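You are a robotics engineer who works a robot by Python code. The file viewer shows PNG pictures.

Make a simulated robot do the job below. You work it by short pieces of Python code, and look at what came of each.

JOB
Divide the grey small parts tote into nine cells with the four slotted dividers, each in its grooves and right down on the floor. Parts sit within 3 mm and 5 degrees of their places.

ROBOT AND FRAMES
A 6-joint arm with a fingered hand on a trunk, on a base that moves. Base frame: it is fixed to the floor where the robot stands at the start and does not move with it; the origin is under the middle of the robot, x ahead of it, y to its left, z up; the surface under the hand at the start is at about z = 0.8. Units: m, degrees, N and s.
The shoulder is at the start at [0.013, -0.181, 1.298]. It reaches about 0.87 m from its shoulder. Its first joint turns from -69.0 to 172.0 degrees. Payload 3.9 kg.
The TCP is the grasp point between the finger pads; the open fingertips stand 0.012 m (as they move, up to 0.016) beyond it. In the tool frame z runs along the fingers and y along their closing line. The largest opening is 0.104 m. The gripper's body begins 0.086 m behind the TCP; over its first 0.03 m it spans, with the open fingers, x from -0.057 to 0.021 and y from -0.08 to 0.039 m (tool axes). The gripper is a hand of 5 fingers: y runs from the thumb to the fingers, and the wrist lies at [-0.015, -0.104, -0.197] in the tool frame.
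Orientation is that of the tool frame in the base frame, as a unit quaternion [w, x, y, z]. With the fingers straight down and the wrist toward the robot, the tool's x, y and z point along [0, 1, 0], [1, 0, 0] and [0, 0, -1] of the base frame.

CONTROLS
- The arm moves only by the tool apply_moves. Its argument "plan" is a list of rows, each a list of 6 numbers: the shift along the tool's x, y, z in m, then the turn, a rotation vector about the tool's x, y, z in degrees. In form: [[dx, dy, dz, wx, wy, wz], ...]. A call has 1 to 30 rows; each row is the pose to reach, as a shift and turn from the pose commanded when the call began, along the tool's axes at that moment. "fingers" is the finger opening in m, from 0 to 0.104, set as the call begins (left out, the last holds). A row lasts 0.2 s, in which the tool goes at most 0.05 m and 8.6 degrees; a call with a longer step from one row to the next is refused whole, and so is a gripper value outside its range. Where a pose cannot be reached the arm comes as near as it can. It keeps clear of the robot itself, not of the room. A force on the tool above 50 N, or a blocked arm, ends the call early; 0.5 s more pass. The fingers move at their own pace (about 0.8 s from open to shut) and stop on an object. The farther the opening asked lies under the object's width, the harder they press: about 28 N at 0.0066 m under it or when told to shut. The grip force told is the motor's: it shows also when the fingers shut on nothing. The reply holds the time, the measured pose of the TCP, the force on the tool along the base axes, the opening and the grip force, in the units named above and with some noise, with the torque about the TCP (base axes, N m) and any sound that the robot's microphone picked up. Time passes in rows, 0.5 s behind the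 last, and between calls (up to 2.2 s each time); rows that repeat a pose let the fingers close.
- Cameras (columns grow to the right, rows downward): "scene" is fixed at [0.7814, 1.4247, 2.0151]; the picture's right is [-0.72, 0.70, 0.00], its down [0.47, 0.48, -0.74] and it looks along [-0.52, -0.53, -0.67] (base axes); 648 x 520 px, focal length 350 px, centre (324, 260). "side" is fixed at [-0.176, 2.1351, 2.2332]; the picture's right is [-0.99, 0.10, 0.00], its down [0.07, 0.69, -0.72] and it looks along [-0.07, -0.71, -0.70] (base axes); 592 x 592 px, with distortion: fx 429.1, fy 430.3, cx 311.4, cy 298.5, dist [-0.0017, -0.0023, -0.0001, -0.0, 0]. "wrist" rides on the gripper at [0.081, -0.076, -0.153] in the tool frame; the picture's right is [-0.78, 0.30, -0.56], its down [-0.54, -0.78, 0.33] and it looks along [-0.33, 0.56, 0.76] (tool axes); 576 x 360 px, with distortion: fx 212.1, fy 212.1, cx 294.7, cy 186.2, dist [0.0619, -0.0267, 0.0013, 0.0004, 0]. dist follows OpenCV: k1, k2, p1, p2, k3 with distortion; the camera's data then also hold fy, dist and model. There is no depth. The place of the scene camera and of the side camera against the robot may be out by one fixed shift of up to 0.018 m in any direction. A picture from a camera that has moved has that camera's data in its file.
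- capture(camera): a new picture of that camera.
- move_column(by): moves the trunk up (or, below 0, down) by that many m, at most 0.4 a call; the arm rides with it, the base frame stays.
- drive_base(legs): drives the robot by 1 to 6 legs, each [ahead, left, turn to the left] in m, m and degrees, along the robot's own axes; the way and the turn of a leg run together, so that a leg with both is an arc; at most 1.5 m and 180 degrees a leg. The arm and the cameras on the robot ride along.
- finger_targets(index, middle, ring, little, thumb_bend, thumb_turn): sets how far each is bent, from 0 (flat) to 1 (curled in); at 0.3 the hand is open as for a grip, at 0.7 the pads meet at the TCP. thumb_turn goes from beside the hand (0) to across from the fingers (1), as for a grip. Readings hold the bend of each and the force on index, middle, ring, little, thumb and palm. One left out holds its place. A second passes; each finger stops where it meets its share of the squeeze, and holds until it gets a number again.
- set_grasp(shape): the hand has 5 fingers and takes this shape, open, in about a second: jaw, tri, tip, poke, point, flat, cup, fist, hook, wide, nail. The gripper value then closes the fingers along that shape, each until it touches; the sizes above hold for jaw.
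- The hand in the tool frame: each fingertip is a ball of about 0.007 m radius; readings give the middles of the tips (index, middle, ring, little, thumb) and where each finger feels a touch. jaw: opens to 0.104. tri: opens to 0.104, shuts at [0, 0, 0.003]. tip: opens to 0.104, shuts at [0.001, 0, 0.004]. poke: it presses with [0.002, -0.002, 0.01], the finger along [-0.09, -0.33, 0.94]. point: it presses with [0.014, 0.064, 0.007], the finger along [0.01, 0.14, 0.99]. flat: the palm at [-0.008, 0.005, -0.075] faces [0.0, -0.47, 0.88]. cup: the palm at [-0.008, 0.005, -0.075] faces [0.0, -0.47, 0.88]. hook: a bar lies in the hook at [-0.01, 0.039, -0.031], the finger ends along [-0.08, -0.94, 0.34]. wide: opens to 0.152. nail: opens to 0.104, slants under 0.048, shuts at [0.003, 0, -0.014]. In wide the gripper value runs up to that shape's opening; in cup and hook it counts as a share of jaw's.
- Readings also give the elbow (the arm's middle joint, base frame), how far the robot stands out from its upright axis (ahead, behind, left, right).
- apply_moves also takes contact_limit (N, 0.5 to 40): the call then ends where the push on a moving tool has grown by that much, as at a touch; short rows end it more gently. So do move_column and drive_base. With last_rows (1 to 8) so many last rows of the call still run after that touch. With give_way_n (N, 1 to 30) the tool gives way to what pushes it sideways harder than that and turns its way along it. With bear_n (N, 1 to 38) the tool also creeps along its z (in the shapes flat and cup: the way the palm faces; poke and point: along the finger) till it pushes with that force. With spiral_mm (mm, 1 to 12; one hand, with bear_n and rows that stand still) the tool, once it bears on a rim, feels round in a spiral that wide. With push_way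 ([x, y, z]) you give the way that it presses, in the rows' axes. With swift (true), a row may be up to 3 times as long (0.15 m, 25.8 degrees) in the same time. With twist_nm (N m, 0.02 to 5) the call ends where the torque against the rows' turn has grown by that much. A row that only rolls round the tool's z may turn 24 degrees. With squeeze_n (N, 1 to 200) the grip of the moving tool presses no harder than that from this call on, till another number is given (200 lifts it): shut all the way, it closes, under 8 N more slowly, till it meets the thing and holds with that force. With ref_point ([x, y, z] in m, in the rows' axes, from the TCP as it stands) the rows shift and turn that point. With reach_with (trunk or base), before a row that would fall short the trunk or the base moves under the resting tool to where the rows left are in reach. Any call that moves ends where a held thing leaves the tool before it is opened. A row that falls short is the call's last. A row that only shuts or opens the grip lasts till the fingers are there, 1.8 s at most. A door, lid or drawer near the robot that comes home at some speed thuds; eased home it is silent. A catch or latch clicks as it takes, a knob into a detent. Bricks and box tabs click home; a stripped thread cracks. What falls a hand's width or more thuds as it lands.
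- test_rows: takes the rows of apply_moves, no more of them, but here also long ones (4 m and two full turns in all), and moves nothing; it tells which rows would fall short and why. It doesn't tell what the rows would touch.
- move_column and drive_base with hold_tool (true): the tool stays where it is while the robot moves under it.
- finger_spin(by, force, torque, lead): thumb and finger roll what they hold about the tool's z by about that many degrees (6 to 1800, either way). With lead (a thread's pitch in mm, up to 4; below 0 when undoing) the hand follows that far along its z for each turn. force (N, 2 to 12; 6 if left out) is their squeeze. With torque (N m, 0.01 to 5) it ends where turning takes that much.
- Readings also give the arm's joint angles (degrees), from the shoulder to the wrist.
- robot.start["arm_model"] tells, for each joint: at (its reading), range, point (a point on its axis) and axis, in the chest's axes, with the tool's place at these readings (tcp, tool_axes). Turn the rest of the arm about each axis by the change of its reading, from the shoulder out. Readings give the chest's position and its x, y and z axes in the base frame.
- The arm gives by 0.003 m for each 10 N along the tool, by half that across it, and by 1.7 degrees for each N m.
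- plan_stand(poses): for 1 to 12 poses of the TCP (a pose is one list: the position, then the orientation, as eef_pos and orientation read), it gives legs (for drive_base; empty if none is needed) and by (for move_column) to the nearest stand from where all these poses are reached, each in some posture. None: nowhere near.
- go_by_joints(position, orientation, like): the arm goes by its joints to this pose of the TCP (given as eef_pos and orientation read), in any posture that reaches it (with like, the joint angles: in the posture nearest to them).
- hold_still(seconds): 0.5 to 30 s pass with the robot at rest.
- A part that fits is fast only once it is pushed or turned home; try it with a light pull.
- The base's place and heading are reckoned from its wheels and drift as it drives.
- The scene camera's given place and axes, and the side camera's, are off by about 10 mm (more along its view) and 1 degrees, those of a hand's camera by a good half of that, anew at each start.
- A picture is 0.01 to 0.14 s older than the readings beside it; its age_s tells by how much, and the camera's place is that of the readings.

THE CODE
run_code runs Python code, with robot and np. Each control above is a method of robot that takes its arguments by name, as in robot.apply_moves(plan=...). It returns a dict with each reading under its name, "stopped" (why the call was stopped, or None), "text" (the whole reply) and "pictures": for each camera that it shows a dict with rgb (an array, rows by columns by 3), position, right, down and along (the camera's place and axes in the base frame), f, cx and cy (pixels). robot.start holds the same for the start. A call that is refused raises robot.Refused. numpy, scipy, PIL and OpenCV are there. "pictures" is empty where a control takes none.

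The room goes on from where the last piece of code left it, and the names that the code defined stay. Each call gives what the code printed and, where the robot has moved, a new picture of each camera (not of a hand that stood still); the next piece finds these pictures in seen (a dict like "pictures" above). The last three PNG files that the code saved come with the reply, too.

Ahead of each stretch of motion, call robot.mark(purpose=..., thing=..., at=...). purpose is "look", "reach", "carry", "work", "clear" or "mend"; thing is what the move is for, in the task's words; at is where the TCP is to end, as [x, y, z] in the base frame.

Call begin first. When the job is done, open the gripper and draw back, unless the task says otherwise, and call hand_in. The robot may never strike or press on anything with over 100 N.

Request:
begin()

```text
The code runs in /workdir/runs/start0.
time_s: 0.0
eef_pos: [0.3839, -0.2378, 1.0658]
orientation: [-0.001, 0.707, 0.707, 0.001]
wrist_force: [0.0, 0.7, 0.2]
wrist_torque: [0.02, 0.01, 0.01]
opening: 0.1037
finger_force: 0.1
shape: jaw
bend: [0.3, 0.3, 0.3, 0.3, 0.3, 0.97]
finger forces: [0.1, 0.0, 0.0, 0.0, 0.1, 0.1]
fingertips: [[0.0058, 0.0584, 0.0034], [-0.011, 0.0583, 0.0034], [-0.0281, 0.0594, -0.0001], [-0.0432, 0.0568, -0.0178], [0.0, -0.0592, 0.0018]]
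joint angles: [16.8, 51.7, 0.0, 131.5, -132.4, 96.8, -148.5]
elbow: [0.0971, -0.4394, 1.1074]
trunk travel left (down, up): [-0.4, 0.057]
robot x, y, heading: [0.0001, 0.001, -0.1]
stands out: [0.46, 0.284, 0.284, 0.525]
chest position: [-0.0285, -0.0039, 1.2975]
chest axes: [[0.9999, 0.0, -0.0101], [0.0, 1.0, 0.0032], [0.0101, -0.0032, 0.9999]]
at 0 s; pictures: scene, wrist, side
```

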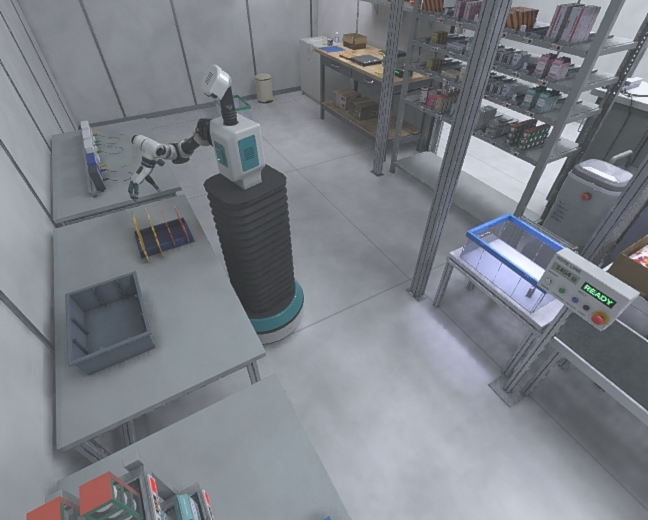

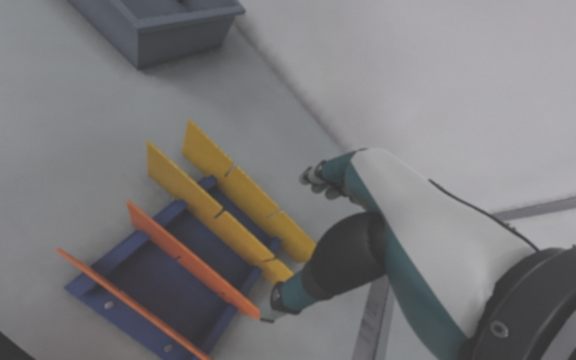

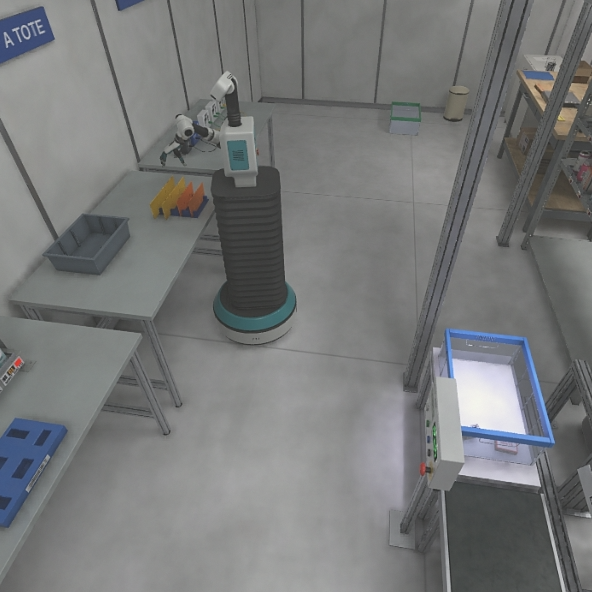

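```python
from PIL import Image
import cv2, json
S=robot.start
for k,v in S.items():
    if k not in('pictures','text'): print(k,v)
for k,p in S['pictures'].items():
    print(k,{a:b for a,b in p.items() if a!='rgb'})
def crop(p,box,s,name):
    im=Image.fromarray(p['rgb']).crop(box)
    im=im.resize((im.width*s,im.height*s),Image.BICUBIC); im.save(name)
crop(S['pictures']['scene'],(50,180,230,390),5,'a.png')
crop(S['pictures']['side'],(30,160,230,290),6,'b.png')
crop(S['pictures']['wrist'],(0,0,400,360),3,'c.png')
```

```text
stopped None
time_s 0.0
eef_pos [0.3839, -0.2378, 1.0658]
orientation [-0.001, 0.707, 0.707, 0.001]
wrist_force [0.0, 0.7, 0.2]
wrist_torque [0.02, 0.01, 0.01]
opening 0.1037
finger_force 0.1
shape jaw
bend [0.3, 0.3, 0.3, 0.3, 0.3, 0.97]
finger forces [0.1, 0.0, 0.0, 0.0, 0.1, 0.1]
fingertips [[0.0058, 0.0584, 0.0034], [-0.011, 0.0583, 0.0034], [-0.0281, 0.0594, -0.0001], [-0.0432, 0.0568, -0.0178], [0.0, -0.0592, 0.0018]]
joint angles [16.8, 51.7, 0.0, 131.5, -132.4, 96.8, -148.5]
elbow [0.0971, -0.4394, 1.1074]
trunk travel left (down, up) [-0.4, 0.057]
robot x, y, heading [0.0001, 0.001, -0.1]
stands out [0.46, 0.284, 0.284, 0.525]
chest position [-0.0285, -0.0039, 1.2975]
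chest axes [[0.9999, 0.0, -0.0101], [0.0, 1.0, 0.0032], [0.0101, -0.0032, 0.9999]]
arm_model {'at': [16.81, 51.72, 0.0, 131.47, -132.41, 96.83, -148.52], 'range': [[-66.0, 170.0], [-23.0, 147.0], [0.0, 0.0], [2.0, 144.0], [-164.0, 164.0], [-115.0, 115.0], [-172.0, 172.0]], 'point': [[0.0396, -0.1074, 0.0014], [0.0396, -0.1771, 0.0016], [0.0574, -0.2552, -0.057], [0.1275, -0.4375, -0.1851], [0.2085, -0.4045, -0.1337], [0.3063, -0.2444, -0.0283], [0.3398, -0.2446, -0.0719]], 'axis': [[0.0, -1.0, 0.0032], [-0.9572, -0.0009, -0.2895], [0.0, 0.0, 0.0], [-0.2273, -0.6171, 0.7534], [0.5985, 0.5217, 0.6079], [-0.4139, 0.8511, -0.3229], [0.6099, -0.0041, -0.7925]], 'slides': [False, False, False, False, False, False, False], 'tcp': [0.4127, -0.2304, -0.2246], 'tool_axes': [[-0.0001, 1.0, -0.0053], [0.9999, 0.0001, 0.0101], [0.0101, -0.0053, -0.9999]]}
scene {'position': array([0.7814, 1.4247, 2.0151]), 'right': array([-0.7162,  0.6979,  0.    ]), 'down': array([ 0.4684,  0.4807, -0.7413]), 'along': array([-0.5173, -0.5309, -0.6712]), 'f': 350.4, 'cx': 324.0, 'cy': 260.0, 'age_s': 0.114}
wrist {'position': array([ 0.3062, -0.1567,  1.2179]), 'right': array([ 0.2967, -0.7769,  0.5553]), 'down': array([-0.7769, -0.5345, -0.3327]), 'along': array([ 0.5552, -0.3327, -0.7623]), 'f': 212.1, 'cx': 294.7, 'cy': 186.2, 'fy': 212.1, 'dist': array([ 0.0619, -0.0267,  0.0013,  0.0004,  0.    ]), 'model': 'radial', 'age_s': 0.089}
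side {'position': array([-0.176 ,  2.1351,  2.2332]), 'right': array([-0.9948,  0.1016,  0.    ]), 'down': array([ 0.0708,  0.6932, -0.7173]), 'along': array([-0.0729, -0.7136, -0.6968]), 'f': 429.1, 'cx': 311.4, 'cy': 298.5, 'fy': 430.3, 'dist': array([-0.0017, -0.0023, -0.0001, -0.    ,  0.    ]), 'model': 'radial', 'age_s': 0.118}
at 0 s; pictures: a.png, b.png, c.png
```

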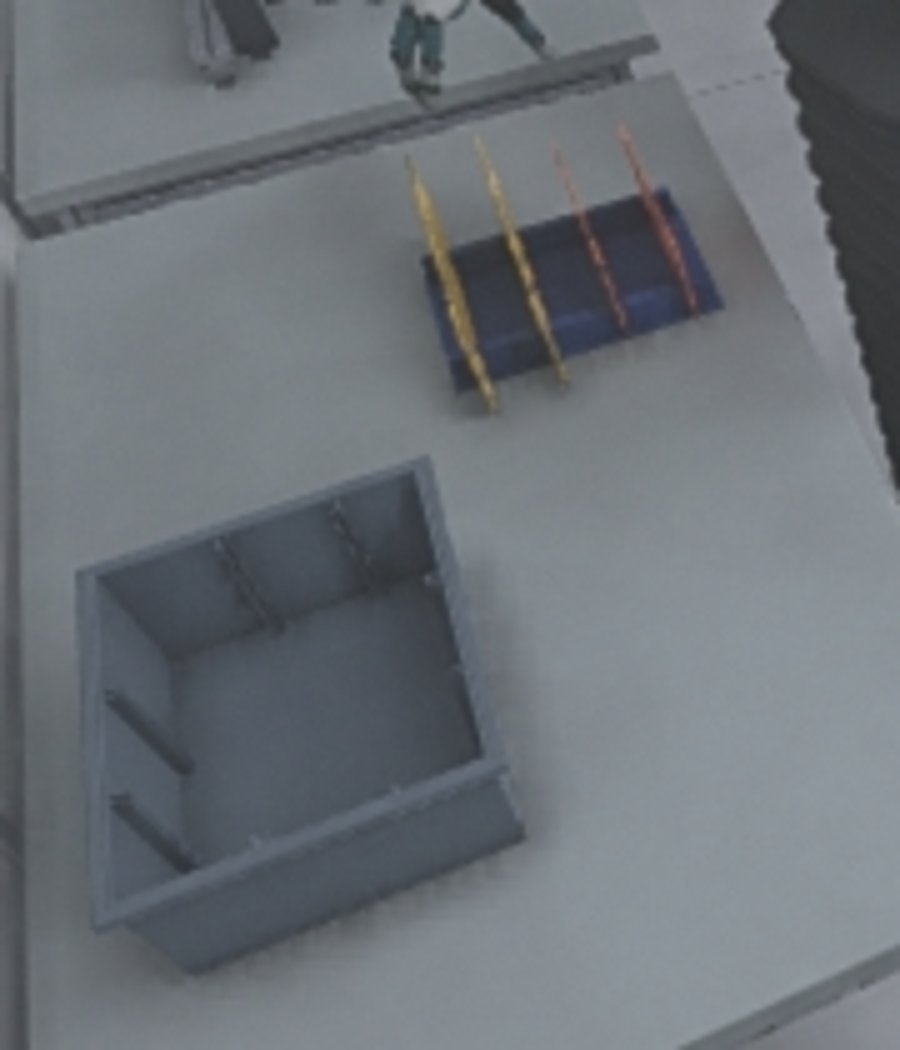

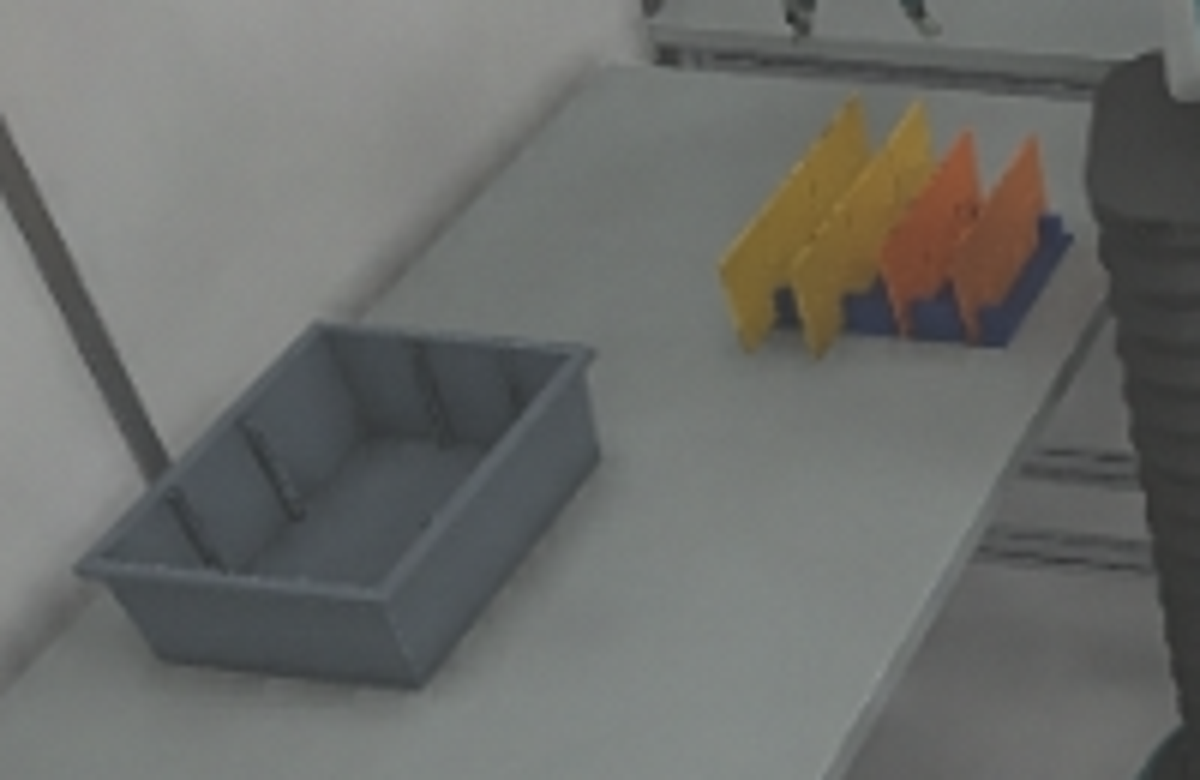

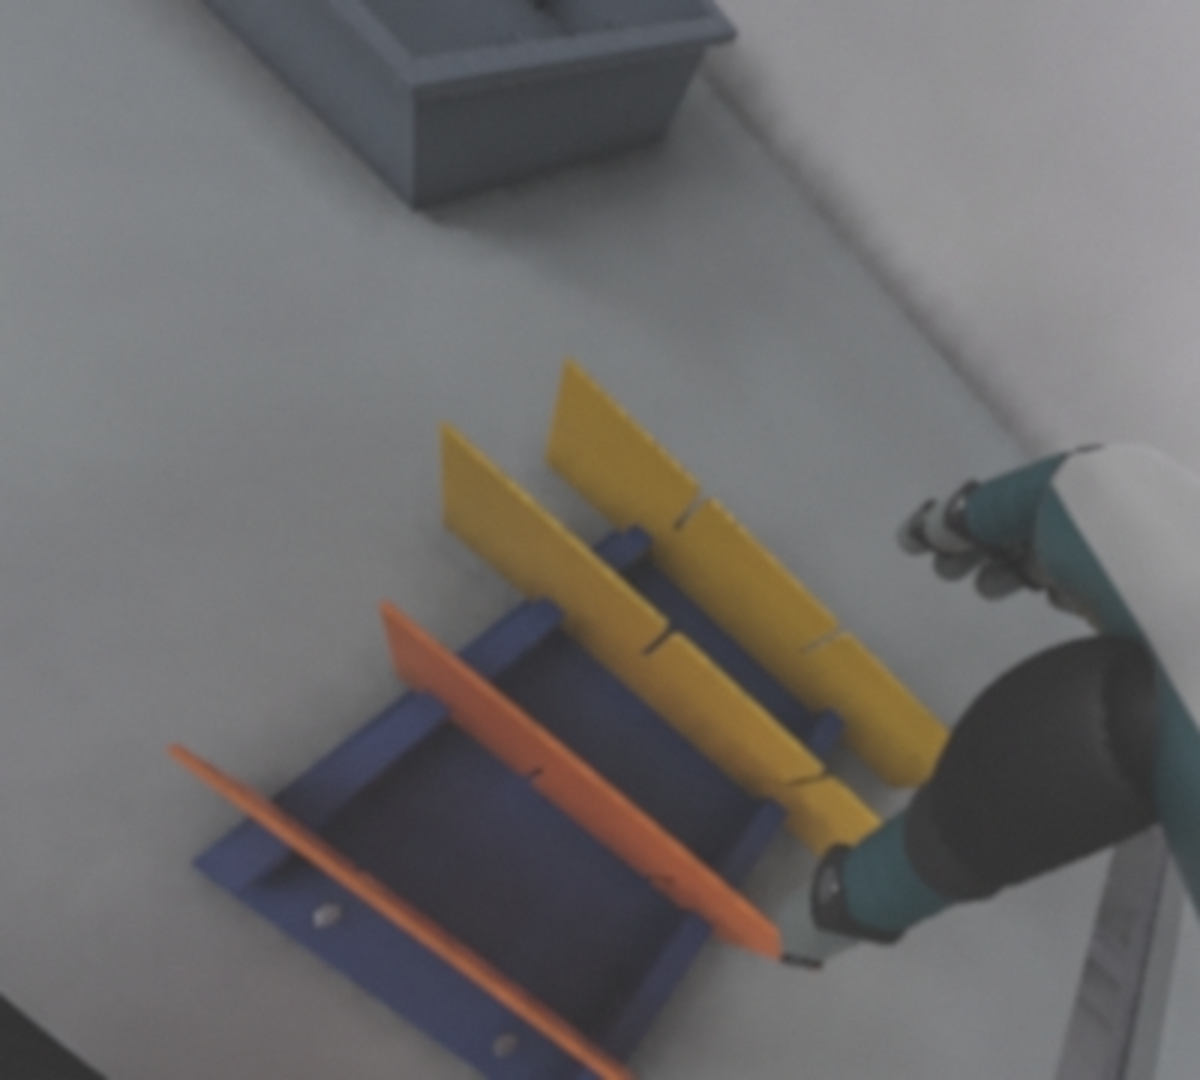

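```python
from scipy.spatial.transform import Rotation as Rot
from scipy.optimize import least_squares
import time, pickle
def avgcap(cam,n=8):
    acc=None; ps=[]
    for i in range(n):
        r=robot.capture(camera=cam); p=r['pictures'][cam]
        a=p['rgb'].astype(np.float32); acc=a if acc is None else acc+a; ps.append(p)
    q=dict(ps[-1]); q['rgb']=np.clip(acc/n+.5,0,255).astype(np.uint8); q['f32']=acc/n
    for k in('position','right','down','along'): q[k]=np.mean([p[k] for p in ps],0)
    q['eef']=(np.array(r['eef_pos']),np.array(r['orientation'])) if 'eef_pos' in r else None
    return q,r
def Kof(p): return np.array([[p['f'],0,p['cx']],[0,p.get('fy',p['f']),p['cy']],[0,0,1.]])
def Rof(p):
    R=np.array([p['right'],p['down'],p['along']],float); U,_,V=np.linalg.svd(R); return U@V
def proj(p,X):
    X=np.atleast_2d(np.array(X,float)); c=(X-p['position'])@Rof(p).T
    x=c[:,0]/c[:,2]; y=c[:,1]/c[:,2]
    d=p.get('dist',np.zeros(5)); r2=x*x+y*y; k=1+d[0]*r2+d[1]*r2**2+d[4]*r2**3
    xd=x*k+2*d[2]*x*y+d[3]*(r2+2*x*x); yd=y*k+d[2]*(r2+2*y*y)+2*d[3]*x*y
    return np.c_[p['f']*xd+p['cx'],p.get('fy',p['f'])*yd+p['cy']]
def ray(p,uv):
    u=cv2.undistortPointsIter(np.array(uv,float).reshape(-1,1,2),Kof(p),np.array(p.get('dist',np.zeros(5)),float),None,None,(3,50,1e-9)).reshape(-1,2)
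    d=np.c_[u,np.ones(len(u))]@Rof(p); return d/np.linalg.norm(d,axis=1)[:,None]
def onz(p,uv,z):
    d=ray(p,uv); return p['position']+d*((z-p['position'][2])/d[:,2])[:,None]
def tri(obs):
    A=np.zeros((3,3));b=np.zeros(3)
    for p,uv in obs:
        d=ray(p,uv)[0]; M=np.eye(3)-np.outer(d,d); A+=M; b+=M@p['position']
    X=np.linalg.solve(A,b); return X,[np.round(proj(p,X)[0]-uv,1) for p,uv in obs]
def zoom(p,box,s,name,gain=None,pts=None,lines=None,grid=True):
    a=p.get('f32',p['rgb'].astype(np.float32))[box[1]:box[3],box[0]:box[2]]
    if gain:
        lo,hi=np.percentile(a,[0.5,99.5]); a=(a-lo)/(hi-lo)*255
    a=np.clip(cv2.resize(a,None,fx=s,fy=s,interpolation=cv2.INTER_CUBIC),0,255).astype(np.uint8).copy()
    f=lambda u,v:(int(round((u-box[0]+.5)*s-.5)),int(round((v-box[1]+.5)*s-.5)))
    if grid:
        st=10 if s>=5 else 20
        for u in range((box[0]//st+1)*st,box[2],st):
            cv2.line(a,(f(u,0)[0],0),(f(u,0)[0],8),(255,255,0),1); cv2.putText(a,str(u),(f(u,0)[0]-12,20),0,.38,(255,255,0),1)
        for v in range((box[1]//st+1)*st,box[3],st):
            cv2.line(a,(0,f(0,v)[1]),(8,f(0,v)[1]),(255,255,0),1); cv2.putText(a,str(v),(10,f(0,v)[1]+4),0,.38,(255,255,0),1)
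    if lines is not None:
        for L in lines:
            for i in range(len(L)-1): cv2.line(a,f(*L[i]),f(*L[i+1]),(0,255,0),1,cv2.LINE_AA)
    if pts is not None:
        for u,v in pts: cv2.circle(a,f(u,v),3,(255,0,255),1)
    Image.fromarray(a).save(name)
sc0,r=avgcap('scene',16); sd0,r=avgcap('side',16); w0,r=avgcap('wrist',12)
print(r['text']); print(w0['position'],w0['along'])
zoom(sc0,(55,260,165,385),9,'a.png',gain=1)
zoom(sd0,(35,205,140,285),10,'b.png',gain=1)
zoom(sd0,(140,168,220,228),12,'c.png',gain=1)
```

```text
taken
[ 0.3062 -0.1567  1.2179] [ 0.5552 -0.3327 -0.7623]
at 0 s; pictures: a.png, b.png, c.png
```

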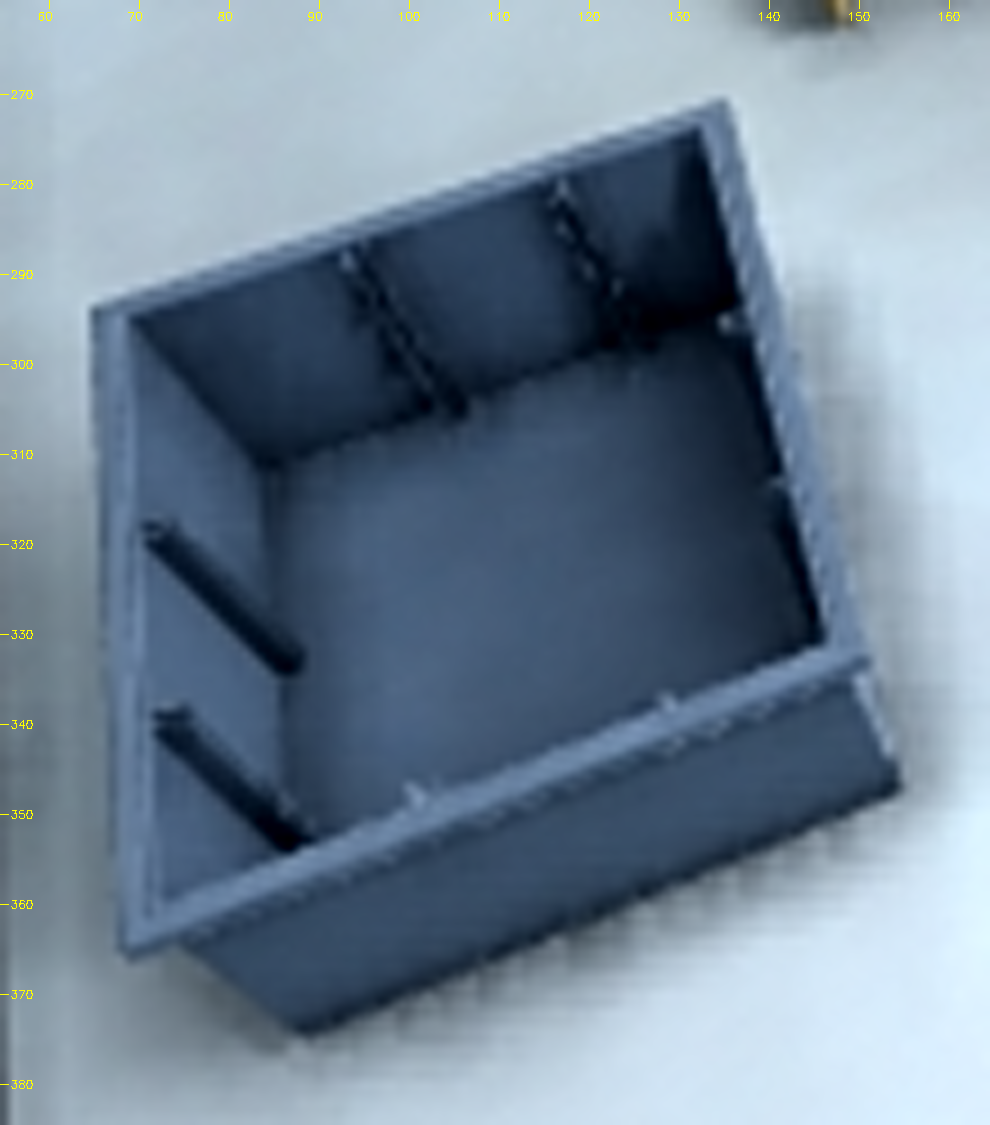

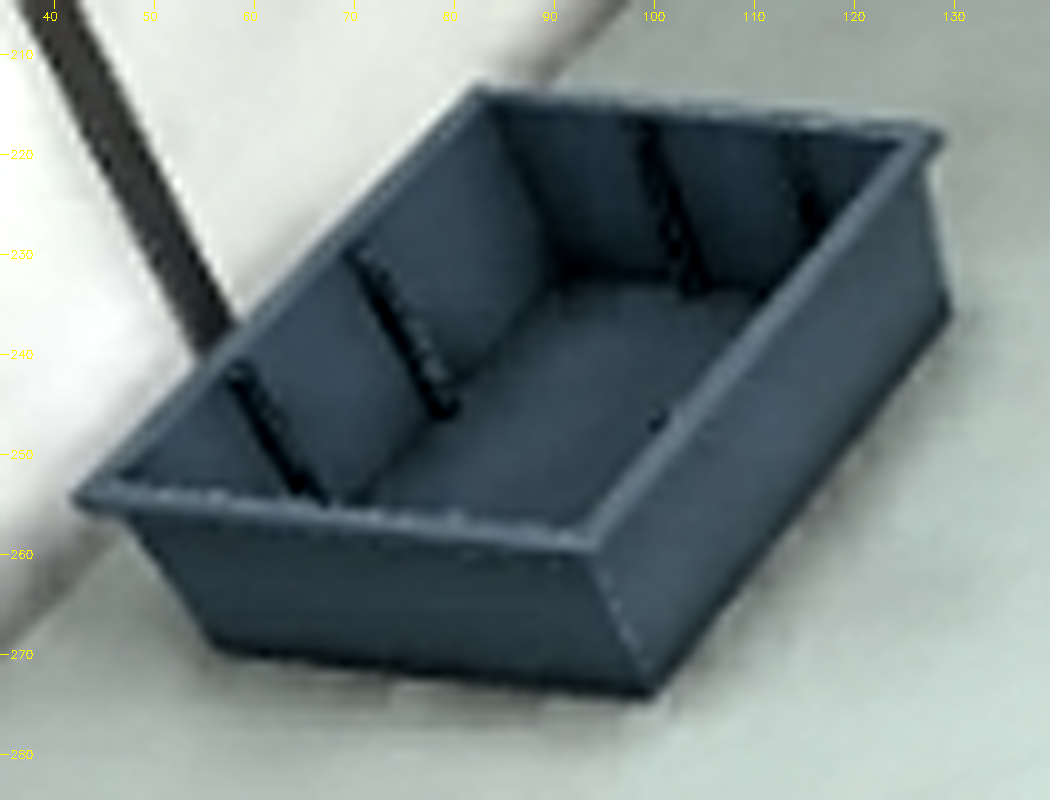

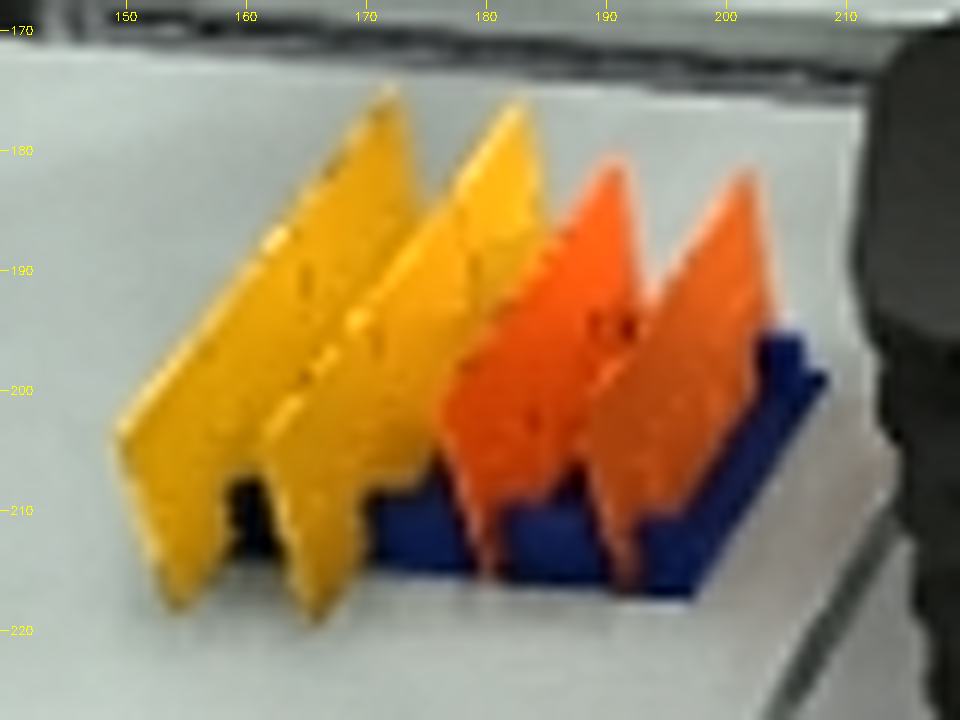

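```python
def z2p(box,s,x,y): return np.array([box[0]+(x+.5)/s-.5, box[1]+(y+.5)/s-.5])
A=lambda x,y:z2p((55,260),9,x,y); B=lambda x,y:z2p((35,205),10,x,y); C=lambda x,y:z2p((140,168),12,x,y)
W=lambda x,y:z2p((0,0),3,x,y)
for n,o in dict(
 far_right=[(sc0,A(90,306)),(sd0,B(478,86)),(w0,W(737,32))],
 near_right=[(sc0,A(727,98)),(sd0,B(947,132)),(w0,W(413,82))],
 near_left=[(sc0,A(873,655)),(sd0,B(597,545))],
 far_left=[(sc0,A(120,955)),(sd0,B(72,495))],
 b_near_left=[(sc0,A(903,790)),(sd0,B(655,698))],
 b_far_left=[(sc0,A(303,1037)),(sd0,B(215,650))],
 b_near_right=[(sd0,B(953,315)),(w0,W(414,208))],
 y1_left=[(sd0,C(115,435)),(w0,W(570,359))],
 y2_left=[(sd0,C(262,440)),(w0,W(445,423))],
 o1_left=[(sd0,C(437,400)),(w0,W(385,602))],
 o2_left=[(sd0,C(580,410)),(w0,W(172,748))],
 y1_leftb=[(sd0,C(175,612)),(w0,W(547,462))],
 y2_leftb=[(sd0,C(315,627)),(w0,W(445,527))],
 ).items():
    X,e=tri(o); print(n,X.round(4),e)
zoom(w0,(40,100,330,360),4,'a.png',gain=1)
zoom(sc0,(120,195,205,272),12,'b.png',gain=1)
zoom(w0,(50,0,260,90),5,'c.png',gain=1)
```

```text
far_right [ 0.8693 -0.0231  0.9198] [array([1.5, 4.2]), array([ 2.1, -1.4]), array([ 4.4, -4.4])]
near_right [0.6042 0.0435 0.9226] [array([0.4, 3.7]), array([ 1.6, -2.5]), array([ 1.2, -3. ])]
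near_left [0.6955 0.4228 0.9387] [array([0.4, 2.1]), array([ 0.5, -1.6])]
far_left [0.9608 0.3561 0.9377] [array([0.3, 2.3]), array([ 0.5, -1.5])]
b_near_left [0.7095 0.4009 0.8278] [array([0.5, 2.8]), array([ 0.7, -2.1])]
b_far_left [0.9371 0.3474 0.8328] [array([0.4, 2.9]), array([ 0.7, -1.9])]
b_near_right [0.6368 0.0636 0.7979] [array([0.8, 0.4]), array([ 1.6, -1.9])]
y1_left [ 0.5279 -0.0859  0.908 ] [array([0.6, 0.3]), array([ 1.5, -1.8])]
y2_left [ 0.4569 -0.0691  0.9123] [array([0.4, 0.1]), array([ 1. , -1.3])]
o1_left [ 0.3788 -0.0987  0.9117] [array([0.4, 0. ]), array([ 1.1, -1.7])]
o2_left [ 0.3102 -0.0818  0.9126] [array([ 0.2, -0. ]), array([ 0.9, -1.3])]
y1_leftb [ 0.5254 -0.0924  0.8041] [array([0.9, 0.3]), array([ 1.6, -2.1])]
y2_leftb [ 0.4562 -0.0748  0.8034] [array([0.7, 0.1]), array([ 1.5, -2.1])]
at 0 s; pictures: a.png, b.png, c.png
```

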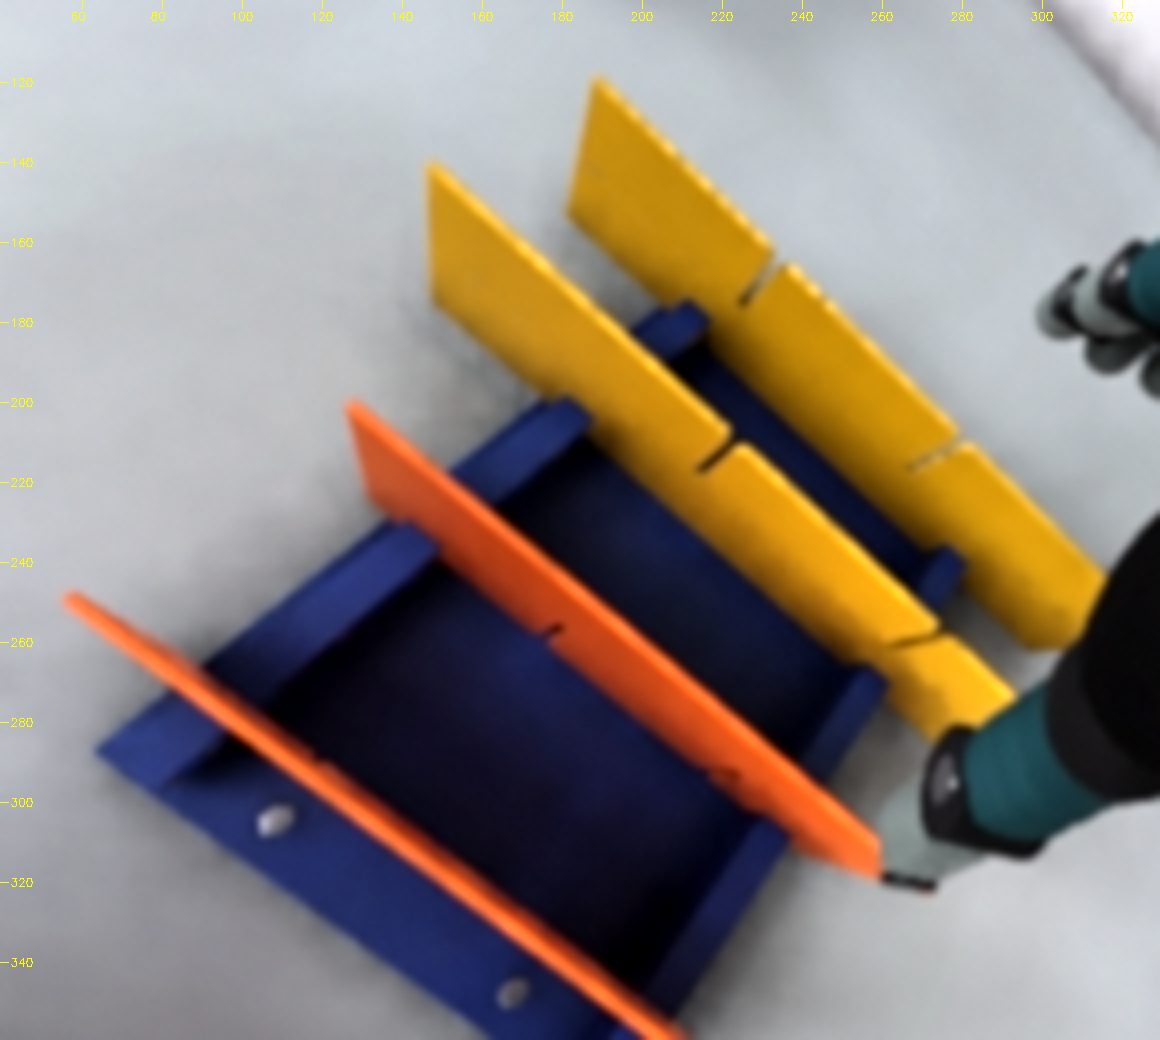

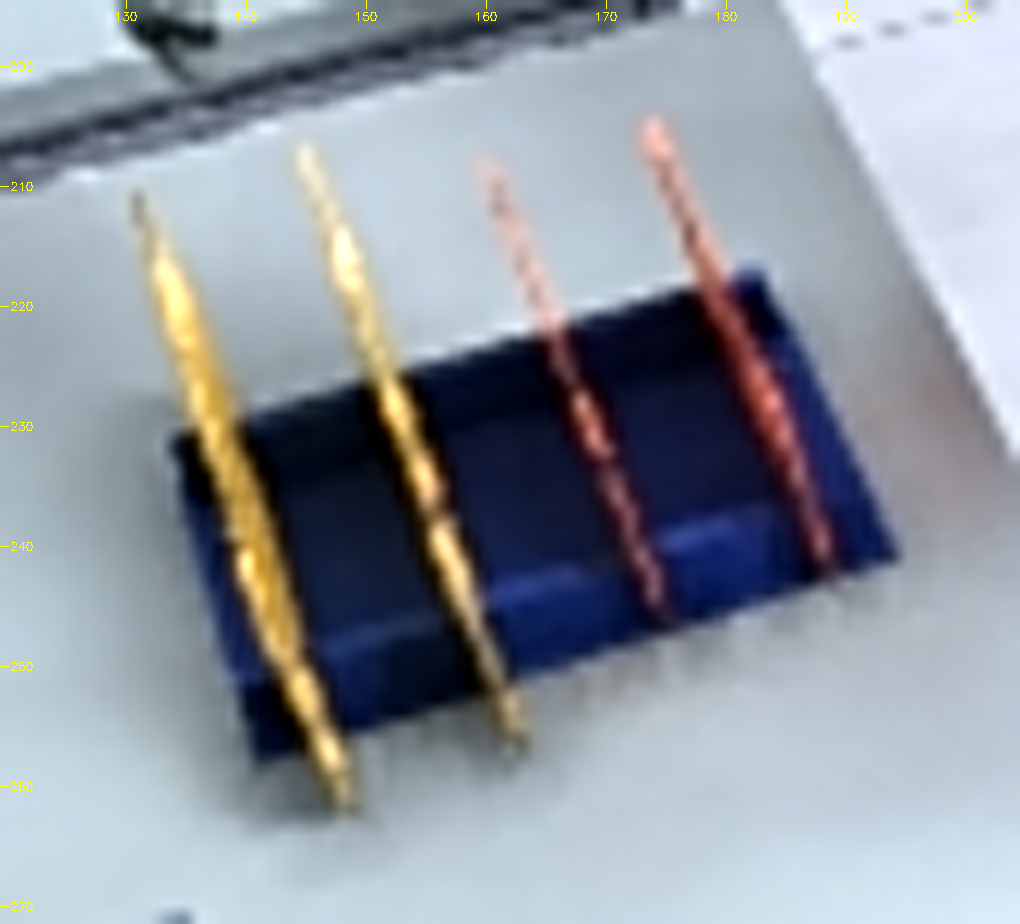

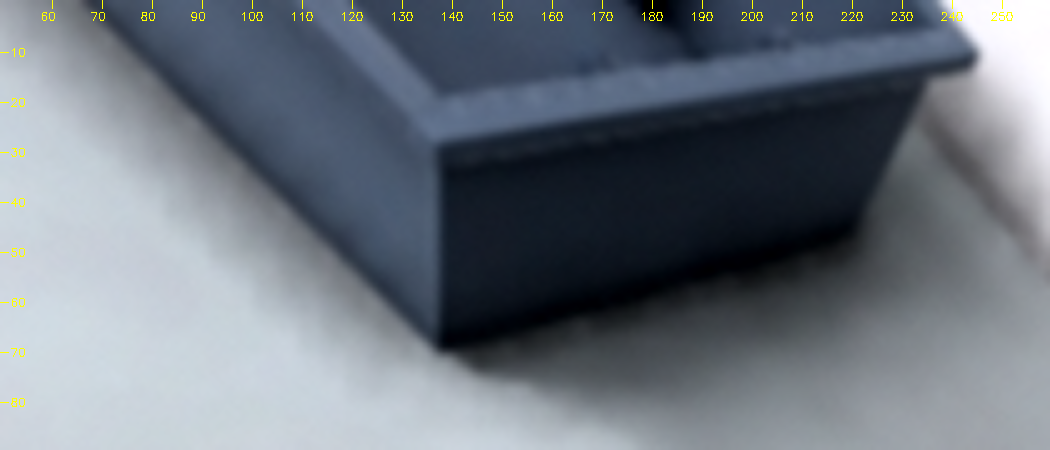

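```python
Wa=lambda x,y:z2p((40,100),4,x,y); Sb=lambda x,y:z2p((120,195),12,x,y); Wc=lambda x,y:z2p((50,0),5,x,y)
def adj(p,d):
    q=dict(p); R=Rot.from_rotvec(d[3:]).as_matrix(); q['position']=p['position']+d[:3]
    for k in('right','down','along'): q[k]=R@p[k]
    return q
def frame(x,y,a,P):
    c,s=np.cos(a),np.sin(a); P=np.atleast_2d(P); return np.c_[x+c*P[:,0]-s*P[:,1],y+s*P[:,0]+c*P[:,1],P[:,2]]
names=['tx','ty','ta','hw','hl','H','bw','bl','rx','ry','ra','sp','Ly','Lo','dz','z0']
x0=np.r_[.78,.2,-.24,.14,.195,.92,.12,.18,.38,-.24,-.24,.072,.18,.13,.91,.8,np.zeros(18)]
def obsl(x):
    tx,ty,ta,hw,hl,H,bw,bl,rx,ry,ra,sp,Ly,Lo,dz,z0=x[:16]
    T=lambda *p:frame(tx,ty,ta,p)[0]; Rk=lambda *p:frame(rx,ry,ra,p)[0]
    return [(T(hw,-hl,H),[(0,A(90,306)),(1,B(478,86)),(2,Wc(977,50))]),
    (T(-hw,-hl,H),[(0,A(727,98)),(1,B(947,132)),(2,Wc(440,143))]),
    (T(-hw,hl,H),[(0,A(873,655)),(1,B(597,545))]),
    (T(hw,hl,H),[(0,A(120,955)),(1,B(72,495))]),
    (T(-bw,bl,z0),[(0,A(903,790)),(1,B(655,698))]),
    (T(bw,bl,z0),[(0,A(303,1037)),(1,B(215,650))]),
    (T(-bw,-bl,z0),[(1,B(953,315)),(2,Wc(440,350))]),
    (T(bw,-bl,z0),[(2,Wc(857,232))]),
    (Rk(1.5*sp,Ly,dz),[(1,C(115,435)),(2,Wa(598,77))]),
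    (Rk(.5*sp,Ly,dz),[(1,C(262,440)),(2,Wa(431,162))]),
    (Rk(-.5*sp,Lo,dz),[(1,C(437,400)),(2,Wa(351,402))]),
    (Rk(-1.5*sp,Lo,dz),[(1,C(580,410)),(2,Wa(67,596))]),
    (Rk(1.5*sp,-Ly,dz),[(1,C(392,85)),(0,Sb(135,190))]),
    (Rk(.5*sp,-Ly,dz),[(1,C(520,97)),(0,Sb(302,142))]),
    (Rk(-.5*sp,-Lo,dz),[(1,C(620,152)),(0,Sb(485,152))]),
    (Rk(-1.5*sp,-Lo,dz),[(1,C(748,170)),(0,Sb(650,117))]),
    (Rk(1.5*sp,Ly,z0+.006),[(1,C(175,612)),(2,Wa(567,215)),(0,Sb(348,812))]),
    (Rk(.5*sp,Ly,z0+.006),[(1,C(315,627)),(2,Wa(433,300)),(0,Sb(518,752))]),
    (Rk(1.5*sp,-Ly,z0+.006),[(2,Wa(1030,652))]),
    ]
def res(x):
    cams=[adj(c,x[16+6*i:22+6*i]) for i,c in enumerate((sc0,sd0,w0))]
    r=[]
    for X,o in obsl(x):
        for i,uv in o: r+=list((proj(cams[i],X)[0]-uv)/.5)
    sg=np.r_[[.012]*3,[.015]*3,[.012]*3,[.015]*3,[.004]*3,[.007]*3]
    return np.r_[r,x[16:]/sg,(x[15]-.8)/.01]
s=least_squares(res,x0); x1=s.x
cov=np.linalg.inv(s.jac.T@s.jac)
for n,v,e in zip(names,x1,np.sqrt(np.diag(cov))): print(n,round(v,4),round(e,4))
print(x1[16:].reshape(3,6).round(4)); print((s.fun[:-19]*.5).round(1))
scA=adj(sc0,x1[16:22]); sdA=adj(sd0,x1[22:28])
print(onz(scA,[(265,353),(184,195),(57,449),(54,229)],x1[15]))
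print(onz(sdA,[(153,317),(10,300),(130,171)],x1[15]))
zoom(sc0,(110,50,320,360),4,'a.png'); zoom(sd0,(100,60,320,360),4,'b.png')
```

```text
tx 0.7928 0.0046
ty 0.2093 0.0046
ta -0.2467 0.005
hw 0.1361 0.0009
hl 0.1869 0.0012
H 0.9104 0.0041
bw 0.119 0.0009
bl 0.1669 0.0014
rx 0.3825 0.0041
ry -0.212 0.0045
ra -0.2525 0.0054
sp 0.0695 0.0005
Ly 0.1646 0.0011
Lo 0.1158 0.0013
dz 0.9137 0.0042
z0 0.7977 0.0044
[[ 0.0043 -0.0111 -0.0062  0.0214 -0.0069  0.0011]
 [ 0.0019  0.0084  0.0008 -0.0027  0.0133  0.0067]
 [-0.0007  0.0003  0.001   0.0215 -0.0079  0.0052]]
[-0.3  0.2 -0.1 -0.4  0.4 -0.1 -0.5  0.2 -0.6 -0.3 -0.6  0.4 -0.4  0.1
 -0.6  0.9  0.3 -0.5  0.1  0.   0.1 -0.1 -0.   0.2 -0.1 -0.   0.5 -0.1
 -0.   0.1  0.2  0.6 -0.2 -0.6  0.8 -1.2  1.   0.3  0.1 -0.5  1.   0.6
  0.4 -0.5 -0.   0.4  0.  -0.2 -0.2 -0.3  0.   0.3  0.1 -0.3 -0.   0.3
 -0.   0.1 -0.5  0.5 -0.   0.2 -0.3  0.  -0.5 -0.4  0.4  0.4 -0.9 -0.7
  0.5  0.2 -0.   0.3 -1.  -1.2  0.9  0.5  0.2  0. ]
[[ 0.4200844   0.72258327  0.79769797]
 [ 0.10181588 -0.52380146  0.79769797]
 [ 1.10841496  0.54360431  0.79769797]
 [ 0.78295903 -0.69994541  0.79769797]]
[[ 0.40202472  0.723753    0.79769797]
 [ 1.09424284  0.55509089  0.79769797]
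 [ 0.79227653 -0.69743298  0.79769797]]
at 0 s; pictures: a.png, b.png
```

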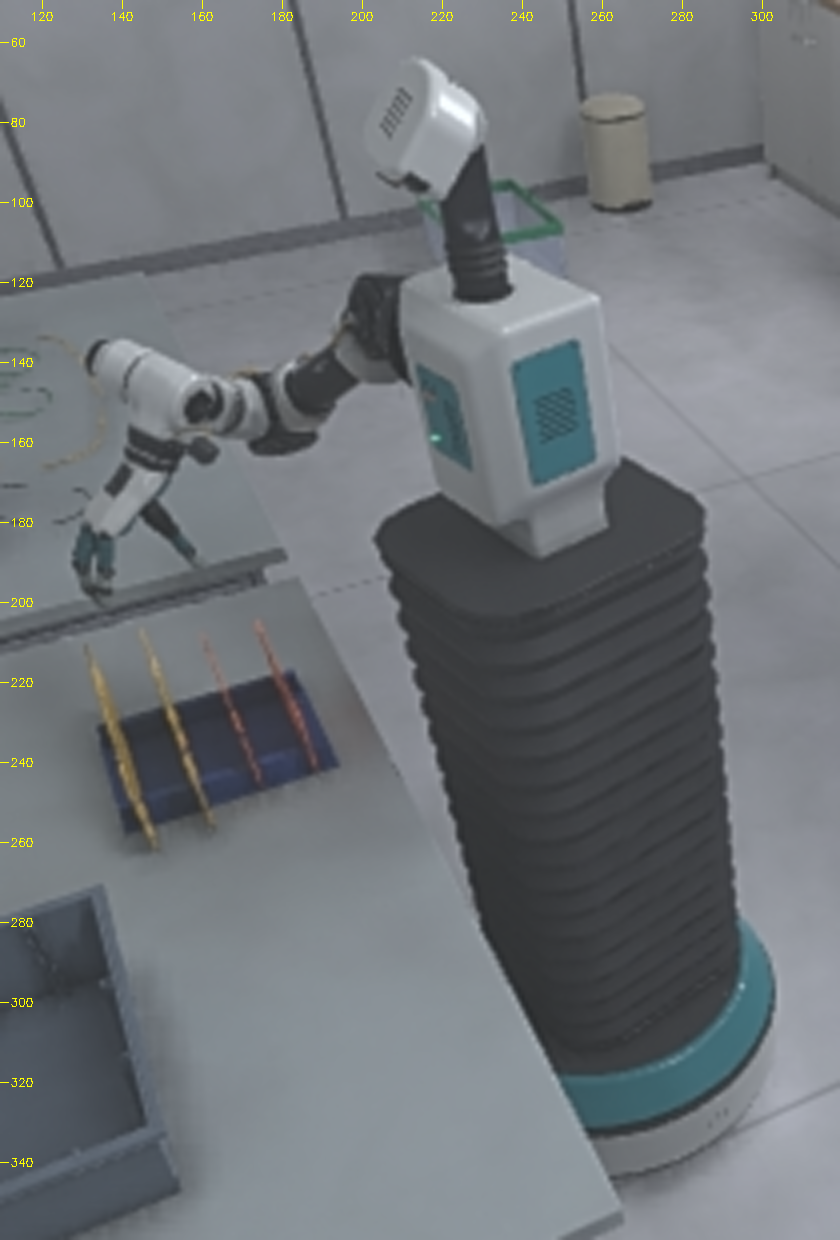

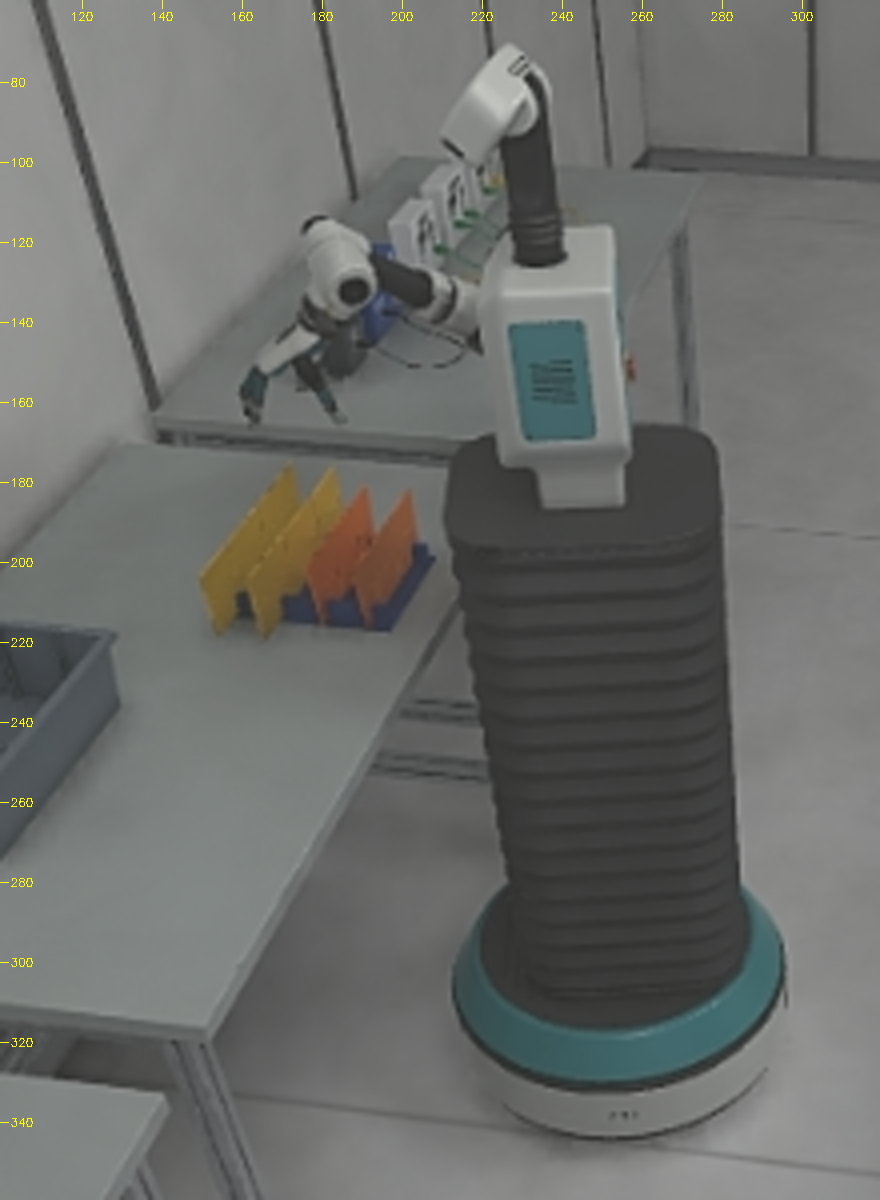

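```python
Sa=lambda x,y:z2p((110,50),4,x,y); Sd=lambda x,y:z2p((100,60),4,x,y)
pa=[Sa(*p) for p in [(375,540),(385,520),(410,506),(400,575),(445,608),(480,618),(520,616),(600,585),(680,553),(703,530),(706,508),(680,488),(630,458)]]
pb=[Sd(*p) for p in [(445,510),(448,470),(462,445),(490,436),(640,426),(690,427),(714,445),(722,490),(720,520),(700,540),(600,548),(500,550),(460,540)]]
for z in (1.0,1.05,1.1):
    a=onz(scA,pa,z); b=onz(sdA,pb,z); print(z,a[:,:2].min(0).round(3),a[:,:2].max(0).round(3),b[:,:2].min(0).round(3),b[:,:2].max(0).round(3))
print(onz(scA,pa,1.08).round(3)); print(onz(sdA,pb,1.08).round(3))
AM=S['arm_model']; q0=np.array(AM['at']); AX=np.array(AM['axis']); PT=np.array(AM['point']); RG=np.array(AM['range'])
act=[0,1,3,4,5,6]
def orth(R): U,_,V=np.linalg.svd(R); return U@V
R0=orth(np.array(AM['tool_axes']).T); P0=np.array(AM['tcp'])
def fk(q,full=False):
    R=np.eye(3); t=np.zeros(3); J=[]
    for i in act:
        a=AX[i]/np.linalg.norm(AX[i]); J.append((R@PT[i]+t,R@a))
        Ri=Rot.from_rotvec(a*np.radians(q[i]-q0[i])).as_matrix()
        t=t+R@(PT[i]-Ri@PT[i]); R=R@Ri
    return (R@P0+t,R@R0,J) if full else (R@P0+t,R@R0)
def ik(p,R,q,it=60):
    q=np.array(q,float)
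    for k in range(it):
        pp,RR,J=fk(q,True); e=np.r_[p-pp,.25*Rot.from_matrix(R@RR.T).as_rotvec()]
        if np.linalg.norm(e)<1e-4: break
        Jm=np.array([np.r_[np.cross(a,pp-o),.25*a] for o,a in J]).T
        dq=np.degrees(np.linalg.solve(Jm.T@Jm+1e-5*np.eye(6),Jm.T@e)); dq*=min(1,20/np.abs(dq).max())
        q[act]=np.clip(q[act]+dq,RG[act,0],RG[act,1])
    return q,np.linalg.norm(e)
print(fk(np.zeros(7),True))
```

```text
1.0 [-0.299 -0.268] [0.112 0.085] [-0.224 -0.305] [0.171 0.045]
1.05 [-0.245 -0.185] [0.145 0.151] [-0.222 -0.205] [0.157 0.13 ]
1.1 [-0.191 -0.102] [0.179 0.217] [-0.22  -0.106] [0.143 0.215]
[[ 1.46e-01 -9.20e-02  1.08e+00]
 [ 1.12e-01 -1.26e-01  1.08e+00]
 [ 7.10e-02 -1.35e-01  1.08e+00]
 [ 1.65e-01 -1.00e-03  1.08e+00]
 [ 1.64e-01  9.60e-02  1.08e+00]
 [ 1.46e-01  1.42e-01  1.08e+00]
 [ 1.10e-01  1.70e-01  1.08e+00]
 [ 4.00e-03  1.81e-01  1.08e+00]
 [-1.11e-01  1.91e-01  1.08e+00]
 [-1.66e-01  1.68e-01  1.08e+00]
 [-2.03e-01  1.29e-01  1.08e+00]
 [-2.11e-01  6.60e-02  1.08e+00]
 [-2.13e-01 -4.30e-02  1.08e+00]]
[[ 0.145  0.07   1.08 ]
 [ 0.149 -0.037  1.08 ]
 [ 0.135 -0.107  1.08 ]
 [ 0.097 -0.131  1.08 ]
 [-0.112 -0.146  1.08 ]
 [-0.183 -0.138  1.08 ]
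 [-0.215 -0.083  1.08 ]
 [-0.22   0.044  1.08 ]
 [-0.214  0.122  1.08 ]
 [-0.187  0.171  1.08 ]
 [-0.059  0.181  1.08 ]
 [ 0.068  0.176  1.08 ]
 [ 0.121  0.148  1.08 ]]
(array([ 0.00444238, -0.22665627, -0.85263603]), array([[ 3.81539519e-05,  7.98718876e-01, -6.01704376e-01],
       [ 9.99994679e-01, -1.99314058e-03, -2.58233997e-03],
       [-3.26184509e-03, -6.01701076e-01, -7.98714702e-01]]), [(array([ 0.0396, -0.1074,  0.0014]), array([ 0.        , -0.99999488,  0.00319998])), (array([ 0.03959334, -0.1771    ,  0.00160098]), array([-9.99999952e-01,  2.54085979e-05, -3.09636198e-04])), (array([ 0.069549  , -0.17822411, -0.32929606]), array([-4.40579859e-05, -9.99994777e-01,  3.23180828e-03])), (array([ 0.03967679, -0.17848528, -0.4262473 ]), array([ 2.28330519e-04, -3.24355817e-03, -9.99994714e-01])), (array([ 0.03968756, -0.24090137, -0.63218477]), array([-9.40401810e-05, -9.99994764e-01,  3.23472622e-03])), (array([ 0.03972065, -0.2411218 , -0.68716841]), array([ 1.80682579e-04, -3.20587332e-03, -9.99994845e-01]))])
at 0 s; pictures: none, as the robot has not moved
```

```python
aT=np.radians(-14.2); U=np.array([np.cos(aT),np.sin(aT),0]); V=np.array([-np.sin(aT),np.cos(aT),0]); Z=np.array([0,0,1.])
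def Rz(a): return Rot.from_rotvec([0,0,a]).as_matrix()
def Rtool(psi,tilt=0):
    y=np.array([np.cos(psi),np.sin(psi),0]); z=-Z; R=np.c_[np.cross(y,z),y,z]
    return R@Rot.from_rotvec([0,tilt,0]).as_matrix()
CH=np.array(S['chest position']); CR=orth(np.array(S['chest axes']).T)
def supp(th):
    n=np.array([np.cos(th),-np.sin(th)])
    return max(np.dot(n,c) for c in[(.075,.085),(.075,-.085),(-.14,.085),(-.14,-.085)])+.085
def poses(off=0.0):
    L=[]
    for u in(.527,.458,.388,.319):
        for z in(1.04,.895): L.append((u,-.112,z,0))
    L.append((.55,.15,1.06,0))
    for u in(.678,.758):
        for z in(1.04,.89): L.append((u,.396,z,0))
    L.append((.6,.25,1.06,45))
    for v in(.35,.44):
        for z in(1.04,.89): L.append((.718-off,v,z,90))
    return L
def evalstand(u0,v0,th,dz,L,verbose=False):
    q=q0.copy(); worst=9; elb=9
    for u,v,z,psi in L:
        Rb=Rz(th); p=Rb.T@np.array([u-u0,v-v0,z-dz]); R=Rb.T@Rtool(np.radians(psi))
        q,e=ik(CR.T@(p-CH),CR.T@R,q,25)
        m=min(np.min(q[act]-RG[act,0]),np.min(RG[act,1]-q[act]),q[3]-12)
        _,_,J=fk(q,True); ez=(CR@J[2][0]+CH)[2]+dz; elb=min(elb,ez)
        if verbose: print((u,v,z,psi),q.round(0),round(e,4),round(ez,3))
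        if e>1e-3: m=-e*1000
        worst=min(worst if worst!=9 else 99,m)
        if worst<-30 and not verbose: break
    return worst,elb
out=[]; t=time.time()
for th in(30,45,60,75,90):
    u0=.225-.03-supp(np.radians(th))
    for v0 in(0,.1,.2,.3,.4):
        for dz in(0,-.1):
            w,e=evalstand(u0,v0,np.radians(th),dz,poses(.0)); out.append((round(w,1),th,round(u0,3),v0,dz,round(e,3)))
for o in sorted(out,reverse=True)[:15]: print(o)
print(time.time()-t)
def quat(R): x=Rot.from_matrix(R).as_quat(); return [float(x[3]),float(x[0]),float(x[1]),float(x[2])]
PL=[list(map(float,u*U+v*V+z*Z))+quat(Rtool(aT+np.radians(psi))) for u,v,z,psi in [poses()[i] for i in(0,1,6,7,9,11,12,14,15,16,17)]]
try: print(robot.plan_stand(poses=PL))
except Exception as e: print(e)
```

```text
(np.float64(-32.8), 30, np.float64(0.003), 0, 0, np.float64(1.098))
(np.float64(-91.8), 30, np.float64(0.003), 0, -0.1, np.float64(1.07))
(np.float64(-102.3), 30, np.float64(0.003), 0.1, -0.1, np.float64(1.323))
(np.float64(-138.0), 30, np.float64(0.003), 0.1, 0, np.float64(1.4))
(np.float64(-146.8), 45, np.float64(-0.003), 0, -0.1, np.float64(1.34))
(np.float64(-202.2), 45, np.float64(-0.003), 0, 0, np.float64(1.404))
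(np.float64(-252.9), 30, np.float64(0.003), 0.2, -0.1, np.float64(1.327))
(np.float64(-303.1), 30, np.float64(0.003), 0.2, 0, np.float64(1.396))
(np.float64(-312.1), 45, np.float64(-0.003), 0.1, -0.1, np.float64(1.341))
(np.float64(-333.2), 60, np.float64(-0.001), 0, -0.1, np.float64(1.348))
(np.float64(-349.1), 75, np.float64(0.008), 0, 0, np.float64(1.37))
(np.float64(-352.2), 90, np.float64(0.025), 0, 0, np.float64(1.376))
(np.float64(-366.1), 45, np.float64(-0.003), 0.1, 0, np.float64(1.403))
(np.float64(-384.2), 60, np.float64(-0.001), 0, 0, np.float64(1.406))
(np.float64(-389.5), 30, np.float64(0.003), 0.3, -0.1, np.float64(1.314))
0.46019411087036133
{'stopped': None, 'text': 'legs: None\nby: None', 'legs': None, 'by': None, 'pictures': {}}
at 0 s; pictures: scene, wrist, side
```

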